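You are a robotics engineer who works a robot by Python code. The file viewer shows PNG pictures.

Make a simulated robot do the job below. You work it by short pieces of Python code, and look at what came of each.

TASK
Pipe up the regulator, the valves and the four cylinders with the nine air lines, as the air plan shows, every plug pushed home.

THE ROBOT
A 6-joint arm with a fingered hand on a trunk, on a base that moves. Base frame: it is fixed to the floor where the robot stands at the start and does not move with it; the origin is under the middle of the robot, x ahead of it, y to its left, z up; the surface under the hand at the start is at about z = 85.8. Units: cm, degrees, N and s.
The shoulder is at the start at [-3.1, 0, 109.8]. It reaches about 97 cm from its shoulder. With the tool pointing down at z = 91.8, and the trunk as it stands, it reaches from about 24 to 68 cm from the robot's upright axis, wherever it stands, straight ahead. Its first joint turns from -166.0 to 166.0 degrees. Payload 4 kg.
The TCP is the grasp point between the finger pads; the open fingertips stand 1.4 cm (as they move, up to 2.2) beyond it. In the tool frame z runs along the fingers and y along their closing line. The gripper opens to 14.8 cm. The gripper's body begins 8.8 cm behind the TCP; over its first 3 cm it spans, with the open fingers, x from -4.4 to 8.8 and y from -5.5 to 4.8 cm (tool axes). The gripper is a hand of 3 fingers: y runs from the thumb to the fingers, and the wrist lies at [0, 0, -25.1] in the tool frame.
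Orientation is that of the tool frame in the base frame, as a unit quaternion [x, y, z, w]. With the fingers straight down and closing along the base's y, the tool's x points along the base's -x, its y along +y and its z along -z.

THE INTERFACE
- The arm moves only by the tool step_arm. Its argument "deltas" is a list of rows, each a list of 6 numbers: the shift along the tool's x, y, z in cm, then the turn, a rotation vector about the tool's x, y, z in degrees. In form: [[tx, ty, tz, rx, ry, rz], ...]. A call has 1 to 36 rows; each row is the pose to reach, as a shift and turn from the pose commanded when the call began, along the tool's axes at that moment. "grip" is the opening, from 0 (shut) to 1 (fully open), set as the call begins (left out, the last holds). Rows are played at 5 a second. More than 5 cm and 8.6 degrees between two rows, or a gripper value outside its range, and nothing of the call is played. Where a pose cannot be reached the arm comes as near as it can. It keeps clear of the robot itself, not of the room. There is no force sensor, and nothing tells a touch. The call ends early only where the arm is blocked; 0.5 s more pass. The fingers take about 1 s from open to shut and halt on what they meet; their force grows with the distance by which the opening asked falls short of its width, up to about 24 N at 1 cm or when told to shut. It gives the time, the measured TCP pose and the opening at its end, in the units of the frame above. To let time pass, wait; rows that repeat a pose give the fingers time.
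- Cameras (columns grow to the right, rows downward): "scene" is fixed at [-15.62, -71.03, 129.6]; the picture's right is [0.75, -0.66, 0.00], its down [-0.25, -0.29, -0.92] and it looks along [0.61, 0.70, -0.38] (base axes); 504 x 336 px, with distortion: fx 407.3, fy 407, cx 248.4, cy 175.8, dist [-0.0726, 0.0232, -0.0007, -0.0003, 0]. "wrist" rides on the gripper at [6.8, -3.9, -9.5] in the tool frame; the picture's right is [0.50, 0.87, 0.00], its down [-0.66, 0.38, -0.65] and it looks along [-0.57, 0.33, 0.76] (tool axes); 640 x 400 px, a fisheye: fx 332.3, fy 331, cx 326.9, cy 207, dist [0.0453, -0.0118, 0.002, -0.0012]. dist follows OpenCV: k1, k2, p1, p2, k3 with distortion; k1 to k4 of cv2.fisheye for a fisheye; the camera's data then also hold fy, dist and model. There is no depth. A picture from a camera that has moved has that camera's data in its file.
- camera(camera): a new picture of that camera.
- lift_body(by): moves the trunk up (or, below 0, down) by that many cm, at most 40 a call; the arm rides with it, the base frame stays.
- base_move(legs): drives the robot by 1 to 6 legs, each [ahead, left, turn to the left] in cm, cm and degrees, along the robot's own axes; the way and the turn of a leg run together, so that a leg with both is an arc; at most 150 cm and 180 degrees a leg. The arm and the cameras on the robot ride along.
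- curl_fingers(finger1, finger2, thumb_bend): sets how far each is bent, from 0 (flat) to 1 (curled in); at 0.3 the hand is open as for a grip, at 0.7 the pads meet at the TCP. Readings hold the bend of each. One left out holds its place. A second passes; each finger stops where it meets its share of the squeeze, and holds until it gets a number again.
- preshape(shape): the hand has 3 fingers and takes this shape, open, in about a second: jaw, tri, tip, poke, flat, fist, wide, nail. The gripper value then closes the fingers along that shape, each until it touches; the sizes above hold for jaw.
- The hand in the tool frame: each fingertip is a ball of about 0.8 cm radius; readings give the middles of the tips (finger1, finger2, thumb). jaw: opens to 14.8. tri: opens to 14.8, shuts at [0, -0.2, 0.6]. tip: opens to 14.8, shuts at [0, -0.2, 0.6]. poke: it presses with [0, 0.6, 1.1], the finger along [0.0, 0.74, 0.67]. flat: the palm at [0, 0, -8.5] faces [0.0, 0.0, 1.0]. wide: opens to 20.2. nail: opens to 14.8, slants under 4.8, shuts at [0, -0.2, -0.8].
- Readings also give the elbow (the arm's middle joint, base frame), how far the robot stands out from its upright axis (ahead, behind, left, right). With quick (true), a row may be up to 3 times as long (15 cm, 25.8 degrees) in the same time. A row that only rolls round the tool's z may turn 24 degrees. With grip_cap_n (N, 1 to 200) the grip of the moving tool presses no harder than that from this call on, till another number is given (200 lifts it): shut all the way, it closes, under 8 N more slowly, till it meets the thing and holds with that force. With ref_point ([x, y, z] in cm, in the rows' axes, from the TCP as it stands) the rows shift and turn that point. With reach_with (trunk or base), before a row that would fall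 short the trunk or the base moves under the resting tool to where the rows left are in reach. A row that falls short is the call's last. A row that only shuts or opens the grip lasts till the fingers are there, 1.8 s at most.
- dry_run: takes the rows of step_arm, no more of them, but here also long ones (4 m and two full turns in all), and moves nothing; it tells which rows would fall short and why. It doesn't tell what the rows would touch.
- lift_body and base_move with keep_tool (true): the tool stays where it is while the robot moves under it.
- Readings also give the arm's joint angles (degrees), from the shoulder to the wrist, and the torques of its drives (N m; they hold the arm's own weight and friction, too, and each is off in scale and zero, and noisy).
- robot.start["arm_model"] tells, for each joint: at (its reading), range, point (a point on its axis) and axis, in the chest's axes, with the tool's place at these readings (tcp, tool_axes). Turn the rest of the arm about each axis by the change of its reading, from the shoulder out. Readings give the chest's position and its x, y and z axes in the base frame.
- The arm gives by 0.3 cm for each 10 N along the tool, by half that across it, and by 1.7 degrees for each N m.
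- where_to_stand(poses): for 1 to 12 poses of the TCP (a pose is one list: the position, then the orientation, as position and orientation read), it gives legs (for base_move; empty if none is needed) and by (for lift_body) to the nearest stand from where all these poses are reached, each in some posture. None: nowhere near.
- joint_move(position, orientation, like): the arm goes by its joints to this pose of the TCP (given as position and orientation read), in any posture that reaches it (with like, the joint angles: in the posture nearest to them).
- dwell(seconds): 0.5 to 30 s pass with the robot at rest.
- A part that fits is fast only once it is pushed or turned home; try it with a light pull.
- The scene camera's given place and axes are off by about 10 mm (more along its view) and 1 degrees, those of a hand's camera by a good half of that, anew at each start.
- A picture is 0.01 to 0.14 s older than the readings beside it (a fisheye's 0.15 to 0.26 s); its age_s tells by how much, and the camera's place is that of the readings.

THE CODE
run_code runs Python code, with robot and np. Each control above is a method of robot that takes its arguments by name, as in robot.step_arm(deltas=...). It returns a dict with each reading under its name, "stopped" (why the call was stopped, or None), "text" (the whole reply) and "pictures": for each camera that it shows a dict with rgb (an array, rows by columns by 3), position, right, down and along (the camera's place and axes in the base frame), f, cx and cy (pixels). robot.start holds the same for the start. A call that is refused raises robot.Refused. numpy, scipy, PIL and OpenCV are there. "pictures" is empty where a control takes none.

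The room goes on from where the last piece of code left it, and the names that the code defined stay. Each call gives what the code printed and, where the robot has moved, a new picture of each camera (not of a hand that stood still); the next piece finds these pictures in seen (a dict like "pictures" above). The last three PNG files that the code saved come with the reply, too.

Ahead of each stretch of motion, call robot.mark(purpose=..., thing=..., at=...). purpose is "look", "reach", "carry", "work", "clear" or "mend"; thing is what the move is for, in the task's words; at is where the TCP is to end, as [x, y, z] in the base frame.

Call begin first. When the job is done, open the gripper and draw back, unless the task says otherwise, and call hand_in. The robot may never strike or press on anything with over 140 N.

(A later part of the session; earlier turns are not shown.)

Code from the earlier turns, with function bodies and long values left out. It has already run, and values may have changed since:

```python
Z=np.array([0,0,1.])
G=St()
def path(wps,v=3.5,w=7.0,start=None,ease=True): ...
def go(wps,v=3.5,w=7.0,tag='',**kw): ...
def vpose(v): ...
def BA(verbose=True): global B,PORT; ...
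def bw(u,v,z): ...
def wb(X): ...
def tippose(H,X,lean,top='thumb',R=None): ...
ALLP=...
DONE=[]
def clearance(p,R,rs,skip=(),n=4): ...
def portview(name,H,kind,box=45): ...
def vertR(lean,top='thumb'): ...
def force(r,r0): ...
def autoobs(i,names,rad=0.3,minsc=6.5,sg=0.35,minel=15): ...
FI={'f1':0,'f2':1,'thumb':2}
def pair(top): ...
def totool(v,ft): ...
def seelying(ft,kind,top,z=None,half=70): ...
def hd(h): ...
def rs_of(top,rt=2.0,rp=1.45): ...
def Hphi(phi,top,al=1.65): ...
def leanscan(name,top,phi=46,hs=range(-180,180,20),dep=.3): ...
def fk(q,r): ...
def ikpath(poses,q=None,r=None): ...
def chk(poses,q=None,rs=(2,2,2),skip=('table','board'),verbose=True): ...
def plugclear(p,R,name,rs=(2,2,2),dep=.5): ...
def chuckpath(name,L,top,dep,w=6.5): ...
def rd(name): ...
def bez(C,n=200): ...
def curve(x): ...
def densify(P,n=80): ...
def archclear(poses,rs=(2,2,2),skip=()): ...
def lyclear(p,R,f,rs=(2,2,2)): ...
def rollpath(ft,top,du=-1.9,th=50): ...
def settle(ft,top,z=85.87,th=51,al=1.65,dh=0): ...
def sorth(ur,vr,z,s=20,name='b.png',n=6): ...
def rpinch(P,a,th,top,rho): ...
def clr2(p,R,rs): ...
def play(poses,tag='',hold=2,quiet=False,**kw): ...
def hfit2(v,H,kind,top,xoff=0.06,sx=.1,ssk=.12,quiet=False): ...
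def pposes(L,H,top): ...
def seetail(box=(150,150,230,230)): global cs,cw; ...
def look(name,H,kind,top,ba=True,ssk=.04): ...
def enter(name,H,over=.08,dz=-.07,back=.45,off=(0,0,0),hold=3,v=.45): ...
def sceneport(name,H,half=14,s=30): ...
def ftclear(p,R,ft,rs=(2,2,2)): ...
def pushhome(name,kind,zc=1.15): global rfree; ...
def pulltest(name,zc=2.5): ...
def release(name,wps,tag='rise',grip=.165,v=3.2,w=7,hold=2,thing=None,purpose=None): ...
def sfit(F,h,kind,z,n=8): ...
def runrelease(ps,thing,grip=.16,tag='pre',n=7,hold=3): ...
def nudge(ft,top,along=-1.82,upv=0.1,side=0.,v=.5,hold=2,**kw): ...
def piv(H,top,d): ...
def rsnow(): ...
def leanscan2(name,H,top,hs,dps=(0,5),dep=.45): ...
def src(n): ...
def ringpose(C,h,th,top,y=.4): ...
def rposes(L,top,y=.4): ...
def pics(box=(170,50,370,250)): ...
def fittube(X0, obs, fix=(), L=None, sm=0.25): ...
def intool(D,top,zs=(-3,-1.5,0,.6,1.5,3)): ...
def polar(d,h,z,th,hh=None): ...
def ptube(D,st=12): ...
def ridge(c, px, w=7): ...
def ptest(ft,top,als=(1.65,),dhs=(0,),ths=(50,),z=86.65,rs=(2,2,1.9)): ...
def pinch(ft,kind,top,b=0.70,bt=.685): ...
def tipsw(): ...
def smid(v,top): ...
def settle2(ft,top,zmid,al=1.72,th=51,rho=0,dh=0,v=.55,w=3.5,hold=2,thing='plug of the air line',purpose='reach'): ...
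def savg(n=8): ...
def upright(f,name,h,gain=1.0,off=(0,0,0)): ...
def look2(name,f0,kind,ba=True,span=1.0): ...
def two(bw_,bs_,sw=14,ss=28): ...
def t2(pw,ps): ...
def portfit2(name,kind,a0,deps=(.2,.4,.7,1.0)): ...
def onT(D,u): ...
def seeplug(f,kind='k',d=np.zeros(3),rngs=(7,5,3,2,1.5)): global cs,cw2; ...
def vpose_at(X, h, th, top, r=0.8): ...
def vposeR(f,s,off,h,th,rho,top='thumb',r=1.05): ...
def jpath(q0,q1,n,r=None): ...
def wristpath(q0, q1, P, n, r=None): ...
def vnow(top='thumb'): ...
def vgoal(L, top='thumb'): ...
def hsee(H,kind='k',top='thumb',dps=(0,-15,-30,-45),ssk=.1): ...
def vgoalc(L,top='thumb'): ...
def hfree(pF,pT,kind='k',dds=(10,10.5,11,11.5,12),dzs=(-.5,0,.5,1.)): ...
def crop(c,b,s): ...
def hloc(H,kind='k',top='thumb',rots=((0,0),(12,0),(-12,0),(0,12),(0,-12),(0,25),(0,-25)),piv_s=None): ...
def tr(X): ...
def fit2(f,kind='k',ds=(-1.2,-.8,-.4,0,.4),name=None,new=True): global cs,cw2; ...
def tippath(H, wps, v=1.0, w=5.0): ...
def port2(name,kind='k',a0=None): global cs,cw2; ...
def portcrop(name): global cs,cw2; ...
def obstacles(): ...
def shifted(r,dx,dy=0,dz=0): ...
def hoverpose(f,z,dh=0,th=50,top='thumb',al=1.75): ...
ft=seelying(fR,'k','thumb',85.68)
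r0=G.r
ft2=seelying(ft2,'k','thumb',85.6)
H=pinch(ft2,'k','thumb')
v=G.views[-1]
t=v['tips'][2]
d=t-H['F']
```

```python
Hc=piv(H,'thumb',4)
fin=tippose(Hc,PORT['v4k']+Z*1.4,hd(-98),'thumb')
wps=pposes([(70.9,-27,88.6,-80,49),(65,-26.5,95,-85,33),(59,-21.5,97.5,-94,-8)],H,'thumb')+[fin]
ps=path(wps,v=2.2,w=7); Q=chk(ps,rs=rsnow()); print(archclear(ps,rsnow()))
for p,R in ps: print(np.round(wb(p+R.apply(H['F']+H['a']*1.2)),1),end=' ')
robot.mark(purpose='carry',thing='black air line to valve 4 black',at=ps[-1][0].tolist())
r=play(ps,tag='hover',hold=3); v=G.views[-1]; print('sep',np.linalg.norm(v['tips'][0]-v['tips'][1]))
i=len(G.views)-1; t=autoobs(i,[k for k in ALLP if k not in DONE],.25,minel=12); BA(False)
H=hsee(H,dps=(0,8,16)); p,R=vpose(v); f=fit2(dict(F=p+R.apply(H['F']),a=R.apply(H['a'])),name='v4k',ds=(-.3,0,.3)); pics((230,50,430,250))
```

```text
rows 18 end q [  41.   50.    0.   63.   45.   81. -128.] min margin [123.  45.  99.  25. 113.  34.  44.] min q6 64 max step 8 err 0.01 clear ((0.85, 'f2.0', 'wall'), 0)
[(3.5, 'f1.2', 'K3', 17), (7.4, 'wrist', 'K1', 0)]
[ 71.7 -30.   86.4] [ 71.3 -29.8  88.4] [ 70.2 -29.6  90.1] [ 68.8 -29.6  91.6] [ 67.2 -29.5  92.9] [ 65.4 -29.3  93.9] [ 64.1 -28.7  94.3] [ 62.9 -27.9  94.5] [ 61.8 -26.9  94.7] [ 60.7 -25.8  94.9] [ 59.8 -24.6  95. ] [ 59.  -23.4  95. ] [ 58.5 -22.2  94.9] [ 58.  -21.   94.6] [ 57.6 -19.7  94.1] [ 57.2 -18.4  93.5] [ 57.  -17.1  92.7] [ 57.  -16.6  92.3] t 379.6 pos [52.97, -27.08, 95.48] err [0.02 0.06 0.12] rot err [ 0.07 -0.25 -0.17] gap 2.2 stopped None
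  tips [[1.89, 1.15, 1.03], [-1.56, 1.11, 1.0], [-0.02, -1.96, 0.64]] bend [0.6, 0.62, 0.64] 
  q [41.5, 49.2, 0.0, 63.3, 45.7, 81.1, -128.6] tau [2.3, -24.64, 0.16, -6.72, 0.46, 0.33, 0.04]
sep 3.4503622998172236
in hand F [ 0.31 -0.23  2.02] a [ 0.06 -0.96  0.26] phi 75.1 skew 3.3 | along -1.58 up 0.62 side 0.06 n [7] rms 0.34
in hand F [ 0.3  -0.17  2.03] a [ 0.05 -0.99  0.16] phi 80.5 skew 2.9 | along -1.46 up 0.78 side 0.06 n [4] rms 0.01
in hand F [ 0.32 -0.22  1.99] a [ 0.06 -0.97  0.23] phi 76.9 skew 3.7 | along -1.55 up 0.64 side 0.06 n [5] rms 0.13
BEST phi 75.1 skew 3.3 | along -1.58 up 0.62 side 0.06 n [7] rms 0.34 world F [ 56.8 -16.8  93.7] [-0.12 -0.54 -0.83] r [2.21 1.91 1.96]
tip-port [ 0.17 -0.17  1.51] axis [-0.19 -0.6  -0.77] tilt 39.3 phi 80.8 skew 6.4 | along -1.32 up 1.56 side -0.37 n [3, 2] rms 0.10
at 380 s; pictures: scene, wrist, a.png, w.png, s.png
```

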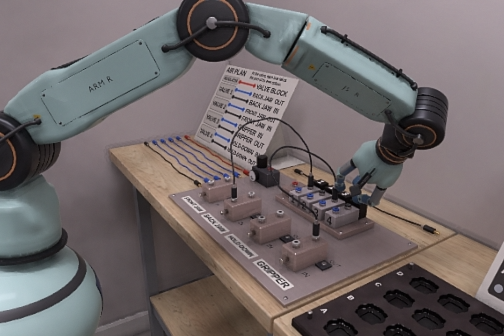

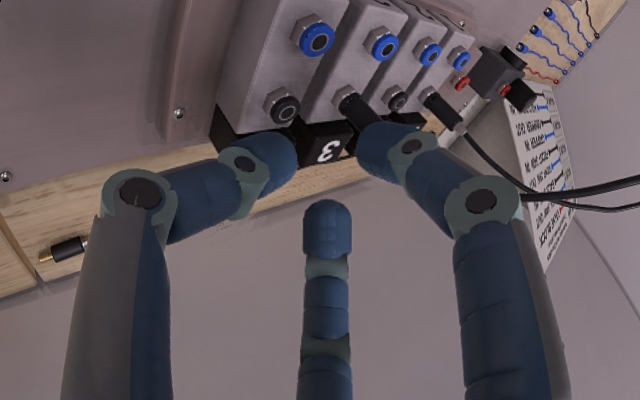

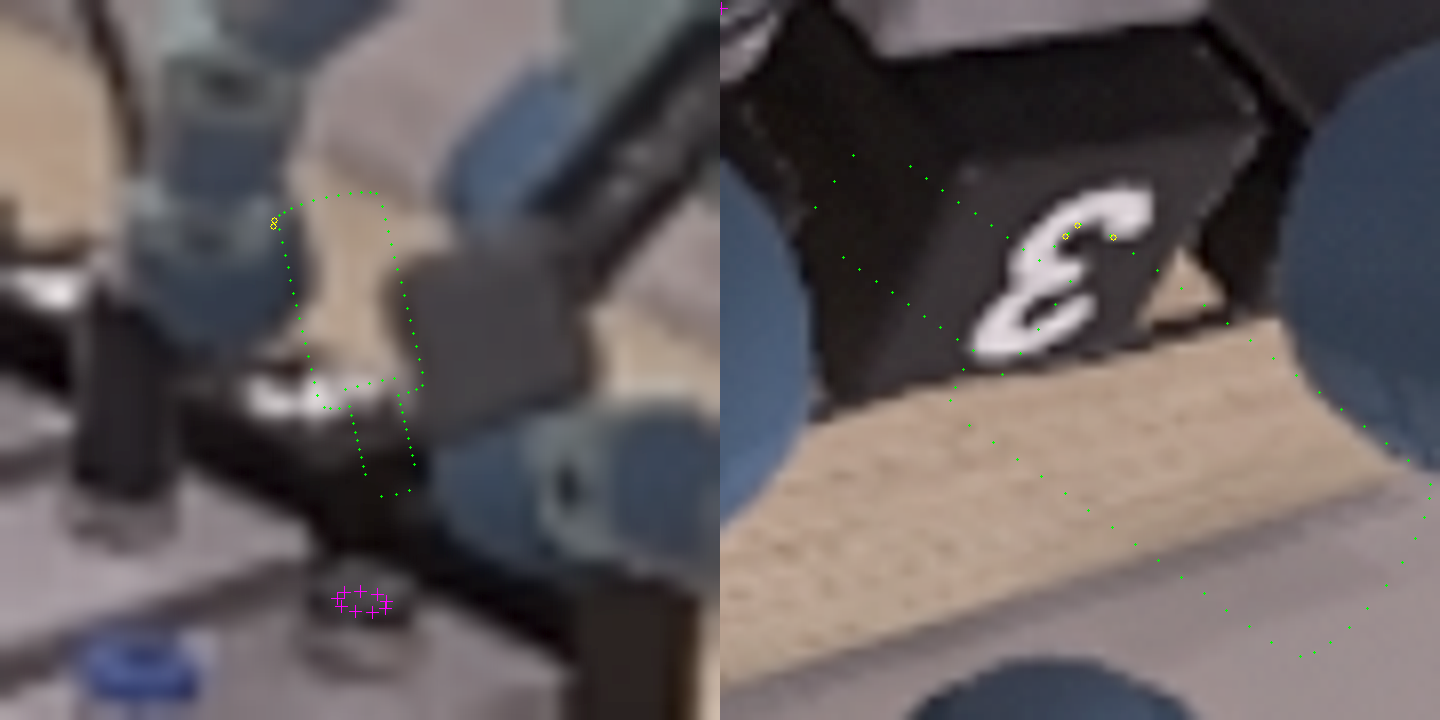

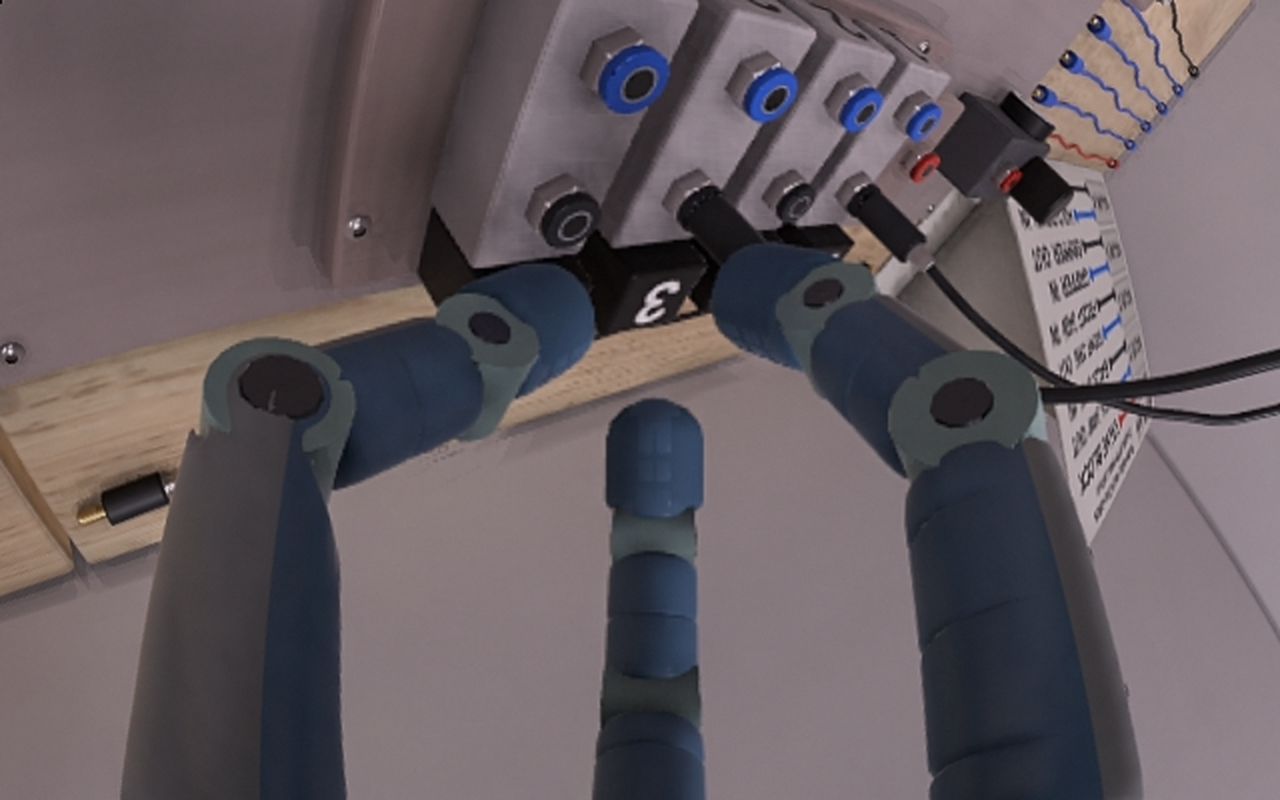

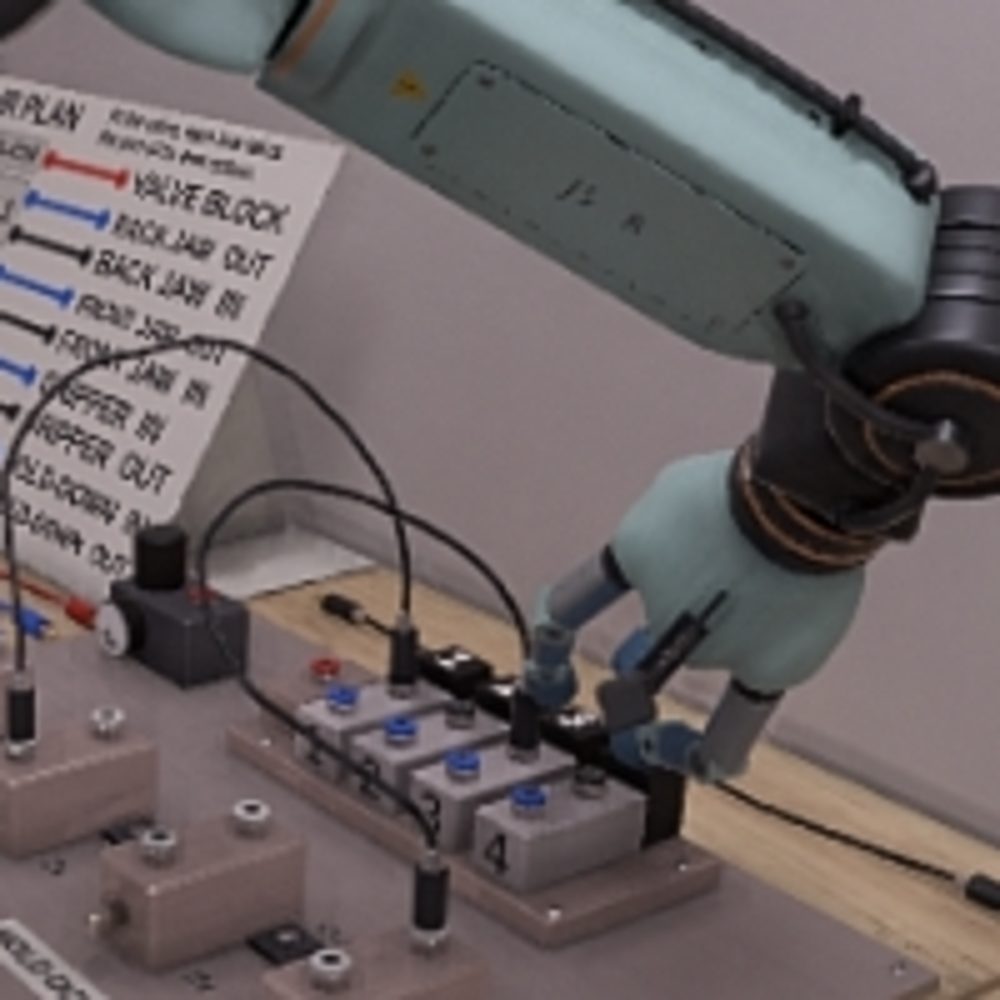

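```python
for j,v in enumerate(G.views):
    if v['tag'].startswith('pinch') or (j>0 and G.views[j-1]['tag'].startswith('pinch')):
        t=v['tips']; print(j,v['tag'],v['r']['time_s'],'bend',v['r']['bend'],'tips',np.round(t,2).tolist(),'z-cmd %.2f'%(v['p'][2]-v['cp'][2]),'dz %.1f'%(v['p'][2]-G.views[j-1]['p'][2]))
print(G.r['text'])
```

```text
11 pinch 14.0 bend [0.66, 0.66, 0.64] tips [[1.25, 0.55, 0.82], [-1.33, 0.61, 0.81], [-0.04, -2.03, 0.59]] z-cmd -0.03 dz -0.0
12 lift2 16.5 bend [0.66, 0.66, 0.64] tips [[1.25, 0.7, 0.84], [-1.34, 0.71, 0.83], [-0.04, -2.03, 0.59]] z-cmd 0.02 dz 11.2
22 pinch 30.9 bend [0.7, 0.71, 0.96] tips [[0.69, 0.33, 0.6], [-0.57, 0.12, 0.59], [0.03, 2.32, -2.65]] z-cmd -0.06 dz 0.0
23 up 33.8 bend [0.63, 0.63, 0.94] tips [[1.8, 1.08, 0.61], [-1.79, 1.07, 0.62], [0.03, 2.39, -2.62]] z-cmd -0.05 dz 5.0
27 pinch 38.4 bend [0.66, 0.66, 0.64] tips [[1.16, 0.79, 0.74], [-1.42, 0.7, 0.76], [0.05, -1.91, 0.58]] z-cmd 0.13 dz -0.0
28 preins 40.9 bend [0.65, 0.65, 0.64] tips [[1.3, 0.82, 0.66], [-1.22, 0.84, 0.94], [0.05, -1.91, 0.58]] z-cmd -0.00 dz 5.7
50 pinch 73.2 bend [0.64, 0.65, 0.7] tips [[1.67, 1.0, 0.54], [-1.19, 0.8, 1.04], [0.01, -1.27, 0.72]] z-cmd 0.03 dz -0.1
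51 carry 81.0 bend [0.64, 0.65, 0.7] tips [[1.67, 1.0, 0.54], [-1.07, 0.57, 1.0], [0.0, -1.36, 0.91]] z-cmd -0.05 dz 13.0
66 pinch 111.0 bend [0.66, 0.66, 0.64] tips [[1.25, 0.61, 0.76], [-1.18, 0.62, 0.65], [0.04, -1.95, 0.61]] z-cmd -0.01 dz -0.0
67 carry 115.1 bend [0.66, 0.66, 0.64] tips [[1.28, 0.88, 0.8], [-1.18, 0.62, 0.65], [0.04, -1.95, 0.61]] z-cmd -0.11 dz 10.0
73 pinch 125.3 bend [0.71, 0.63, 0.64] tips [[0.51, 0.2, 0.53], [-1.91, 0.69, 0.99], [0.04, -1.95, 0.61]] z-cmd -0.12 dz -0.0
74 lift 127.3 bend [0.72, 0.62, 0.64] tips [[0.27, 0.12, 0.4], [-1.87, 0.93, 0.89], [0.04, -1.95, 0.61]] z-cmd -0.02 dz 2.7
82 pinch 147.5 bend [0.66, 0.66, 0.64] tips [[1.27, 0.61, 0.73], [-1.28, 0.59, 0.7], [-0.02, -1.91, 0.66]] z-cmd -0.02 dz -0.1
83 carry 150.0 bend [0.66, 0.66, 0.64] tips [[1.32, 0.64, 0.67], [-1.3, 0.73, 0.86], [-0.02, -1.91, 0.66]] z-cmd 0.02 dz 6.6
96 pinch 178.4 bend [0.64, 0.63, 0.73] tips [[1.73, 0.94, 0.58], [-1.38, 1.22, 1.02], [0.04, -0.32, 0.47]] z-cmd 0.12 dz 0.0
97 open 179.7 bend [0.64, 0.61, 0.64] tips [[1.73, 0.94, 0.58], [-1.99, 1.23, 0.66], [0.07, -1.98, 0.56]] z-cmd 0.14 dz 0.0
99 pinch 182.4 bend [0.64, 0.62, 0.72] tips [[1.64, 0.98, 0.58], [-1.46, 1.14, 1.1], [-0.03, -0.32, 0.4]] z-cmd 0.12 dz 0.1
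100 carry 185.7 bend [0.64, 0.62, 0.72] tips [[1.64, 0.98, 0.58], [-1.63, 1.07, 1.06], [-0.03, -0.32, 0.4]] z-cmd -0.16 dz 18.2
123 pinch 237.5 bend [0.64, 0.7, 0.68] tips [[1.52, 0.92, 0.56], [-0.6, 0.52, 0.69], [-0.02, -1.72, 0.9]] z-cmd 0.32 dz -0.1
124 lift 239.6 bend [0.64, 0.69, 0.7] tips [[1.52, 0.92, 0.56], [-0.78, 0.4, 0.61], [-0.03, -0.81, 0.74]] z-cmd -0.09 dz 4.0
127 pinch 243.3 bend [0.64, 0.65, 0.69] tips [[1.52, 0.92, 0.56], [-1.07, 1.05, 0.75], [0.0, -1.0, 0.52]] z-cmd -0.01 dz -0.0
128 pinch 246.2 bend [0.64, 0.65, 0.67] tips [[1.52, 0.92, 0.56], [-1.09, 1.0, 0.79], [-0.04, -1.04, 0.42]] z-cmd 0.04 dz 0.1
129 pinch 248.6 bend [0.64, 0.64, 0.7] tips [[1.52, 0.92, 0.56], [-1.21, 1.4, 0.87], [0.05, -0.79, 0.78]] z-cmd 0.00 dz -0.0
130 pinch 249.2 bend [0.64, 0.64, 0.65] tips [[1.52, 0.92, 0.56], [-1.24, 1.34, 0.89], [0.03, -1.45, 0.38]] z-cmd 0.05 dz 0.0
131 pre 253.9 bend [0.64, 0.64, 0.64] tips [[1.52, 0.92, 0.56], [-1.64, 0.99, 0.52], [0.06, -1.88, 0.69]] z-cmd 0.08 dz 0.8
133 pinch 257.0 bend [0.64, 0.69, 0.64] tips [[1.5, 0.66, 0.81], [-0.79, 0.45, 0.74], [0.06, -1.88, 0.69]] z-cmd 0.08 dz -0.1
134 lift 258.9 bend [0.63, 0.71, 0.64] tips [[1.67, 0.82, 0.86], [-0.55, 0.21, 0.52], [0.06, -1.88, 0.69]] z-cmd 0.05 dz 4.6
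139 pinch 265.4 bend [0.65, 0.7, 0.64] tips [[1.44, 0.35, 0.89], [-0.7, 0.33, 0.56], [0.06, -1.88, 0.69]] z-cmd -0.01 dz 0.0
140 drag 266.8 bend [0.64, 0.7, 0.64] tips [[1.56, 0.45, 0.95], [-0.6, 0.4, 0.64], [0.06, -1.88, 0.69]] z-cmd -0.09 dz -0.1
144 pinch 271.0 bend [0.66, 0.66, 0.64] tips [[1.26, 0.69, 0.77], [-1.2, 0.63, 0.79], [0.06, -1.88, 0.69]] z-cmd 0.20 dz -0.0
145 hover v3k 277.3 bend [0.65, 0.66, 0.64] tips [[1.3, 0.78, 0.83], [-1.23, 0.58, 0.85], [0.06, -1.88, 0.69]] z-cmd -0.15 dz 9.0
164 pinch 313.0 bend [0.69, 0.69, 0.64] tips [[0.95, 0.38, 0.68], [-0.96, 0.41, 0.7], [-0.01, -1.74, 0.67]] z-cmd 0.01 dz -0.0
165 drag 314.8 bend [0.69, 0.69, 0.64] tips [[0.95, 0.38, 0.68], [-0.96, 0.41, 0.7], [-0.01, -1.74, 0.67]] z-cmd -0.10 dz -0.0
171 pinch 328.0 bend [0.66, 0.65, 0.3] tips [[1.26, 0.54, 0.76], [-1.37, 0.46, 0.86], [0.01, -8.6, 0.45]] z-cmd 0.12 dz -0.1
172 pivot 330.2 bend [0.69, 0.64, 0.3] tips [[0.58, 0.0, 1.06], [-1.64, 0.53, 1.08], [0.01, -8.6, 0.45]] z-cmd -0.08 dz 1.4
177 pinch 342.5 bend [0.7, 0.68, 0.3] tips [[0.56, 0.26, 0.69], [-1.11, 0.38, 0.81], [0.01, -8.6, 0.45]] z-cmd 0.03 dz -0.2
178 lift 344.4 bend [0.68, 0.69, 0.3] tips [[0.92, 0.55, 0.75], [-0.92, 0.38, 0.58], [0.01, -8.6, 0.45]] z-cmd -0.19 dz 2.6
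194 pinch 375.3 bend [0.65, 0.66, 0.64] tips [[1.38, 0.62, 0.8], [-1.27, 0.62, 0.79], [-0.02, -1.96, 0.64]] z-cmd 0.19 dz -0.0
195 hover 379.6 bend [0.6, 0.62, 0.64] tips [[1.89, 1.15, 1.03], [-1.56, 1.11, 1.0], [-0.02, -1.96, 0.64]] z-cmd 0.12 dz 8.7
time_s: 379.6
position: [52.97, -27.08, 95.48]
orientation: [0.155, 0.922, 0.345, 0.087]
finger_gap: 2.2
shape: fingers
bend: [0.6, 0.62, 0.64]
fingertips: [[1.89, 1.15, 1.03], [-1.56, 1.11, 1.0], [-0.02, -1.96, 0.64]]
joint angles: [41.5, 49.2, 0.0, 63.3, 45.7, 81.1, -128.6]
joint torques: [2.3, -24.64, 0.16, -6.72, 0.46, 0.33, 0.04]
elbow: [23.37, -20.48, 127.62]
joints allow a turn about the tool's z of: [300.0, -40.0]
trunk travel left (down, up): [-25.0, 6.7]
robot x, y, heading: [0.38, -0.42, -0.1]
stands out: [57.6, 29.3, 33.1, 49.0]
chest position: [-6.1, 0.07, 110.35]
chest axes: [[0.9881, 0.0, -0.1541], [0.0, 1.0, 0.0001], [0.1541, -0.0001, 0.9881]]
at 380 s; pictures: none, as the robot has not moved
```

```python
vs=G.views[193]; print(vs['tag'])
pS,RS=vs['cp'].copy(),vs['cR']
wps=pposes([(60,-22,97,-92,-10),(66.5,-26,93.5,-83,32)],Hphi(38,'thumb',1.7),'thumb')+[(pS+Z*1.9,RS)]
ps=path(wps,v=2.6,w=8); Q=chk(ps,rs=(2,2,2),skip=()); print(archclear(ps))
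robot.mark(purpose='mend',thing='right plug of the black air line behind the board, missed by the pinch',at=ps[-1][0].tolist())
r=play(ps,tag='hover',grip=.148,hold=3); tipsw(); print(rsnow())
ft=seelying(ft2,'k','thumb',85.58)
```

```text
settle
rows 14 end q [ 16.  73.   0.  27. -51.  65. -86.] min margin [123.  45.  99.  25. 113.  34.  46.] min q6 63 max step 9 err 0.01 clear ((0.29, 'f2.0', 'wall'), 13)
[(4.2, 'f1.2', 'K3', 0), (7.7, 'wrist', 'K1', 13)]
t 383.1 pos [66.03, -38.6, 88.3] err [ 0.02 -0.04 -0.24] rot err [-0.04  0.17  0.16] gap 2.09 stopped None
  tips [[1.55, 0.94, 0.68], [-1.58, 0.95, 0.6], [0.02, -1.84, 0.54]] bend [0.64, 0.64, 0.64] 
  q [15.7, 72.2, 0.0, 28.4, -51.7, 65.0, -85.3] tau [1.62, -29.05, 0.01, -7.45, -0.87, -0.1, 0.08]
tips [[69.99, -27.26, 87.22], [73.06, -26.64, 87.27], [71.8, -28.63, 89.45]]
[1.81 1.84 1.84]
lying [ 71.67 -28.92  85.59] heading -85.0 phi 39.4 skew 5.3 | along -1.99 up 1.64 side 0.03 n [39] rms 0.36
at 383 s; pictures: scene, wrist, a.png
```

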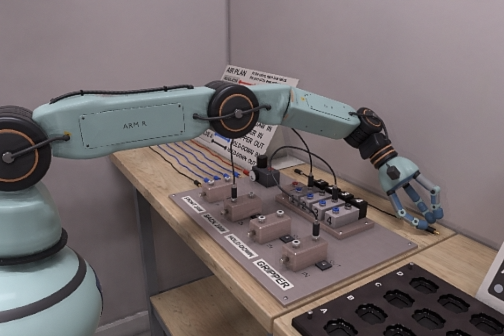

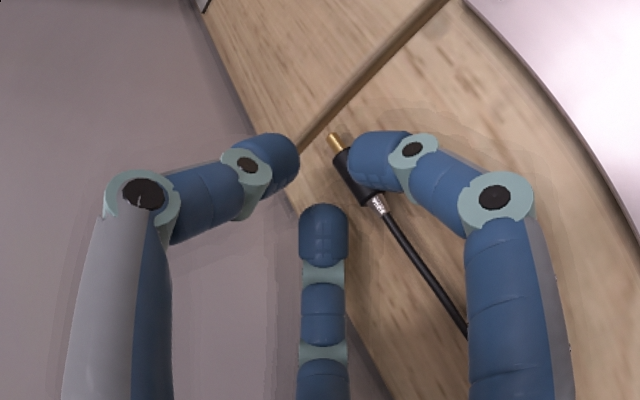

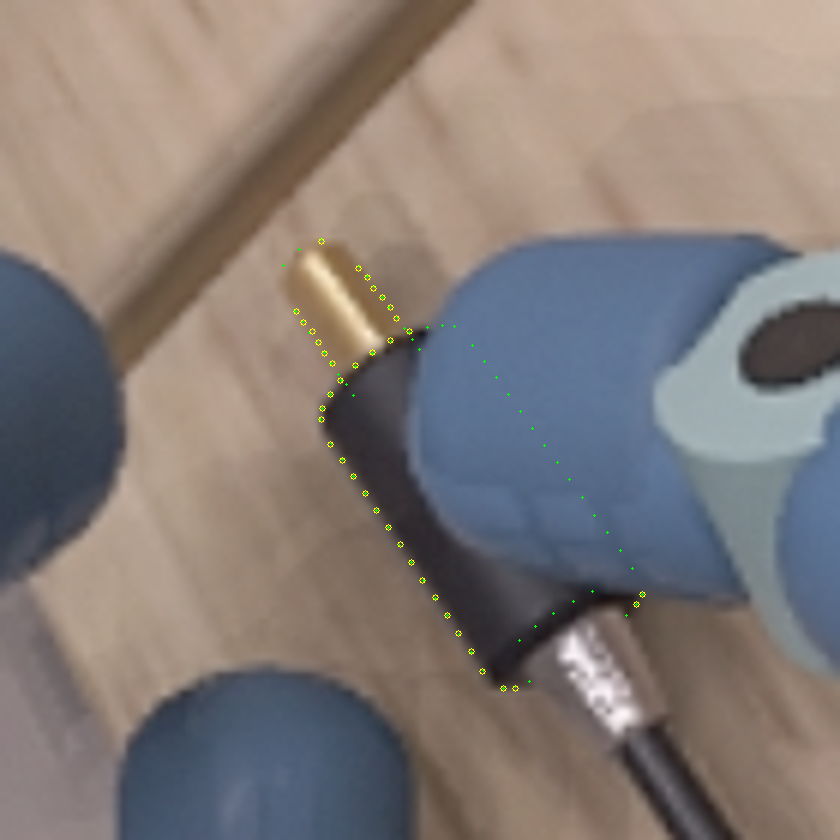

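```python
r0=G.r
d=ft['a']*.17-Z*1.75
robot.mark(purpose='reach',thing='right plug of the black air line behind the board',at=(G.p+d).tolist())
r=go([(G.p+d*[1,1,.55],G.R),(G.p+d,G.R)],v=.55,tag='settle',hold=2); tipsw(); print('force',force(G.r,r0),'r',rsnow())
ft2=seelying(ft,'k','thumb',85.58)
```

```text
t 384.6 pos [65.95, -38.9, 86.91] err [-0.05 -0.17  0.12] rot err [-0.04  0.17  0.16] gap 2.11 stopped None
  tips [[1.6, 0.8, 0.64], [-1.61, 0.81, 0.64], [0.02, -1.84, 0.54]] bend [0.65, 0.65, 0.64] 
  q [15.8, 74.5, 0.0, 26.1, -51.6, 64.9, -85.4] tau [1.57, -25.95, -0.07, -6.72, -0.39, -0.15, 0.01]
tips [[70.0, -27.57, 85.83], [73.16, -26.99, 85.82], [71.84, -28.87, 87.92]]
force [-0.18  0.39  3.19] r [1.79 1.8  1.84]
lying [ 71.62 -29.    85.57] heading -84.7 phi 39.2 skew 5.0 | along -1.72 up 0.24 side 0.12 n [43] rms 0.70
at 385 s; pictures: scene, wrist, a.png
```

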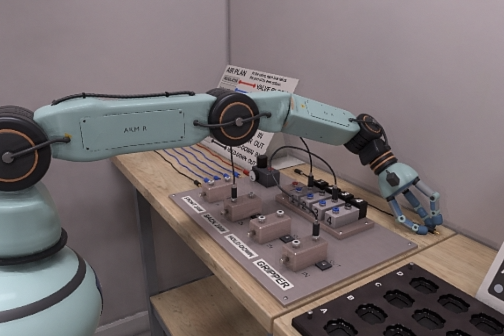

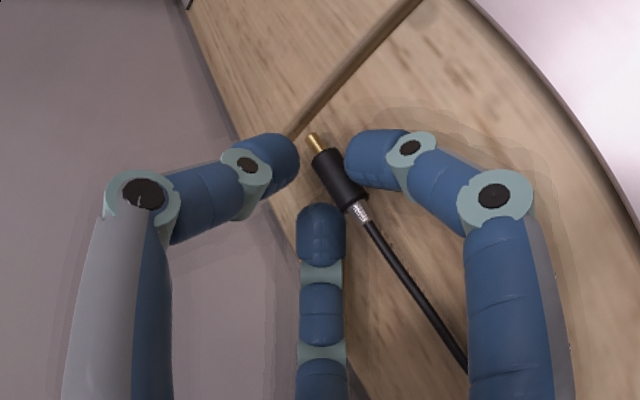

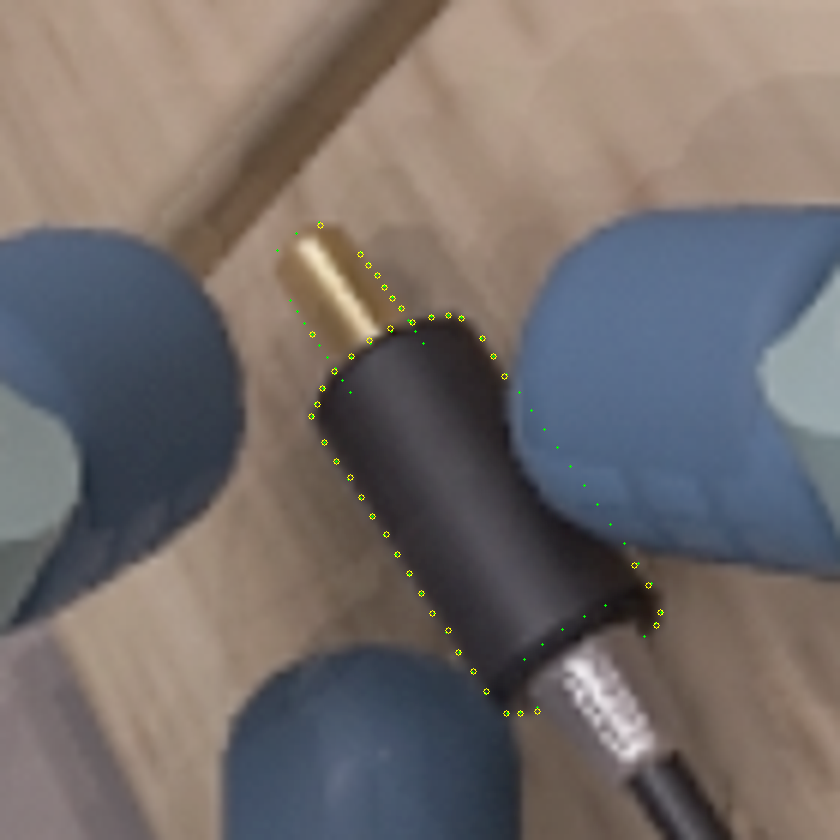

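```python
def sep(top='thumb'):
    t=G.views[-1]['tips']; a,b=[t[FI[k]] for k in pair(top)]; return round(float(np.linalg.norm(a-b)),2)
H=pinch(ft2,'k','thumb'); print('sep',sep(),'force',force(G.r,r0))
robot.mark(purpose='carry',thing='black air line to valve 4 black',at=(PORT['v4k']+Z*4.5).tolist())
p0=G.p.copy(); r=play([(p0+Z*.4,G.R),(p0+bw(-.05,0,1.0),G.R),(p0+bw(-.3,0,1.8),G.R),(p0+bw(-.7,0,2.6),G.R)],tag='lift',hold=0); print('sep',sep(),rsnow())
H=hsee(H,dps=(0,8))
```

```text
t 385.7 pos [65.98, -38.92, 86.89] err [-0.02 -0.19  0.1 ] rot err [-0.14  0.02  0.1 ] gap 1.34 stopped None
  tips [[1.33, 0.7, 0.78], [-1.25, 0.63, 0.87], [0.02, -1.84, 0.54]] bend [0.66, 0.66, 0.64] 
  q [15.8, 74.5, 0.0, 26.1, -51.7, 64.9, -85.3] tau [1.78, -25.88, -0.14, -5.94, -0.27, 0.12, 0.05]
r [1.5  1.4  1.84]
in hand F [ 0.11 -0.2   2.29] a [ 0.05 -0.6   0.8 ] phi 37.2 skew 2.9 | along -1.68 up 0.20 side -0.02 n [40] rms 0.52
sep 2.58 force [1.04 0.24 3.47]
t 386.9 pos [65.29, -38.73, 89.33] err [-0.02 -0.11 -0.06] rot err [-0.04  0.17  0.16] gap 1.34 stopped None
  tips [[1.24, 0.68, 0.99], [-1.24, 0.77, 0.88], [0.02, -1.84, 0.54]] bend [0.65, 0.65, 0.64] 
  q [15.9, 68.5, 0.0, 34.7, -52.6, 63.2, -83.2] tau [1.56, -27.85, -0.13, -7.9, -0.8, 0.11, -0.01]
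sep 2.48 [1.41 1.46 1.84]
in hand F [ 0.03 -0.05  2.44] a [-0.02 -0.59  0.81] phi 36.1 skew -1.0 | along -1.67 up 0.26 side 0.05 n [37] rms 0.46
in hand F [ 0.02 -0.05  2.44] a [-0.02 -0.59  0.81] phi 36.2 skew -0.9 | along -1.67 up 0.26 side 0.05 n [37] rms 0.50
BEST phi 36.1 skew -1.0 | along -1.67 up 0.26 side 0.05 n [37] rms 0.46 world F [ 71.18 -29.14  87.79] [ 0.2  -0.98 -0.06] r [1.41 1.46 1.84]
at 387 s; pictures: scene, wrist, a.png
```

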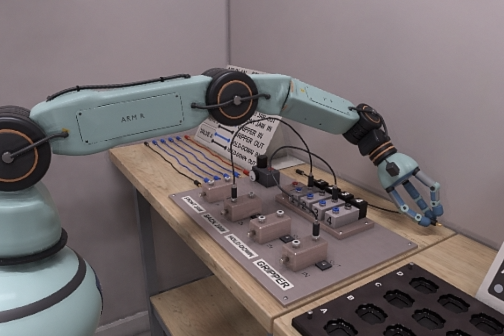

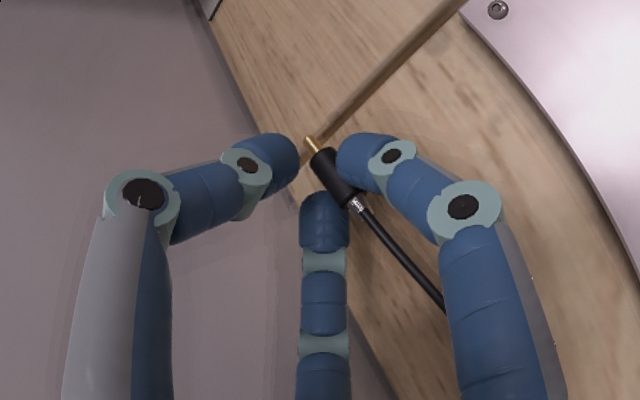

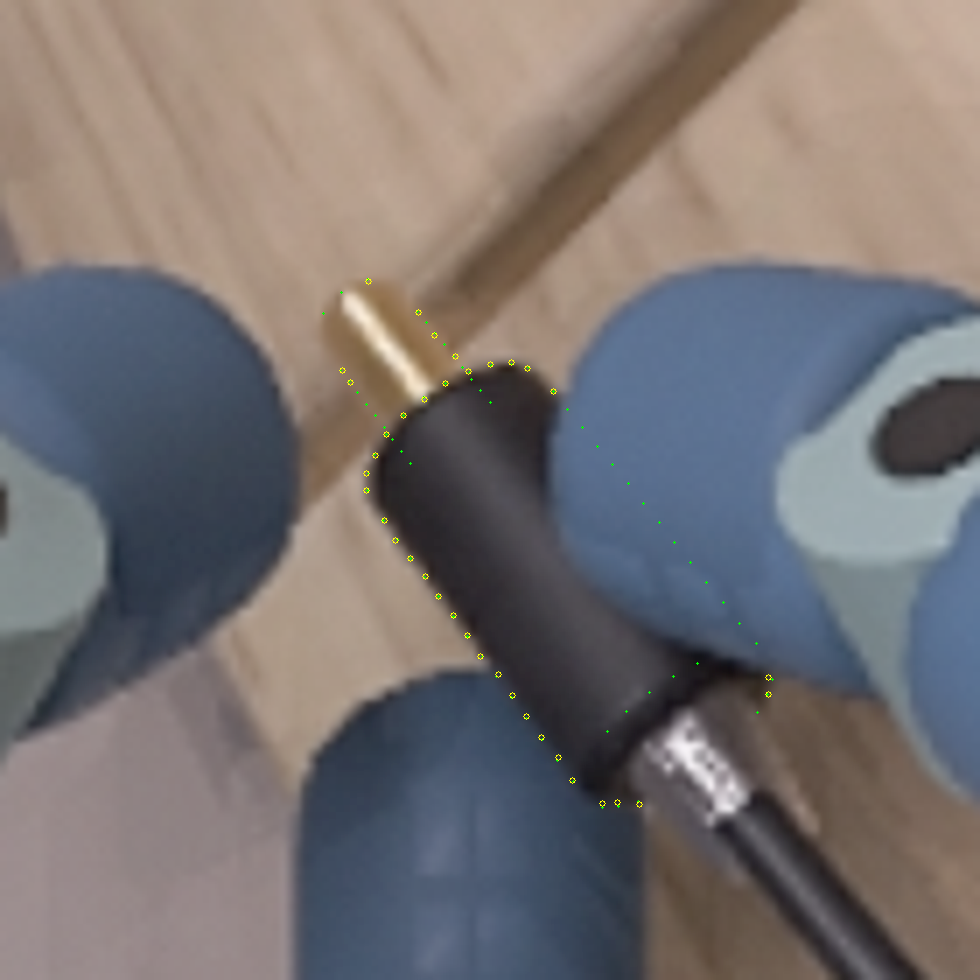

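```python
Hc=piv(H,'thumb',4)
fin=tippose(Hc,PORT['v4k']+Z*1.4,hd(-98),'thumb')
wps=pposes([(65,-26.5,95,-85,33),(59,-21.5,97.5,-94,-8)],H,'thumb')+[fin]
ps=path(wps,v=2.2,w=7); Q=chk(ps,rs=rsnow())
r=play(ps,tag='hover',hold=3); v=G.views[-1]; print('sep',sep())
def ba(skip=()):
    i=len(G.views)-1; t=autoobs(i,[k for k in ALLP if k not in DONE and k not in skip],.25,minel=12); BA(False); return t
ba(); H=hsee(H,dps=(0,8,16)); portview('v4k',H,'k'); pics((230,50,430,250))
```

```text
rows 16 end q [  40.   53.    0.   55.   41.   87. -124.] min margin [124.  52.  99.  36. 113.  28.  48.] min q6 62 max step 8 err 0.00 clear ((2.0, 'f2.0', 'wall'), 0)
t 390.8 pos [53.1, -27.43, 95.46] err [ 0.11 -0.1   0.05] rot err [0.   0.23 0.03] gap 1.28 stopped None
  tips [[1.25, 0.59, 0.91], [-1.28, 0.73, 0.79], [0.02, -1.84, 0.54]] bend [0.65, 0.65, 0.64] 
  q [40.4, 53.1, 0.0, 54.3, 41.2, 87.5, -123.8] tau [2.66, -25.36, 0.2, -6.85, 0.55, 0.36, 0.02]
sep 2.54
in hand F [-0.06 -0.26  2.35] a [-0.06 -0.69  0.72] phi 44.1 skew -3.5 | along -1.72 up 0.38 side 0.06 n [33] rms 0.98
in hand F [-0.06 -0.26  2.35] a [-0.06 -0.7   0.72] phi 44.2 skew -3.3 | along -1.72 up 0.39 side 0.06 n [34] rms 1.01
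in hand F [-0.05 -0.27  2.34] a [-0.05 -0.7   0.71] phi 44.8 skew -3.0 | along -1.71 up 0.39 side 0.06 n [31] rms 0.86
BEST phi 44.8 skew -3.0 | along -1.71 up 0.39 side 0.06 n [31] rms 0.86 world F [ 57.13 -16.92  93.46] [ 0.02 -0.09 -1.  ] r [1.38 1.47 1.84]
tip-port (u,v,z) [ 0.25 -0.28  1.36] axis [ 0.02 -0.09 -1.  ] tilt 5.1
at 391 s; pictures: scene, wrist, a.png, w.png, s.png
```

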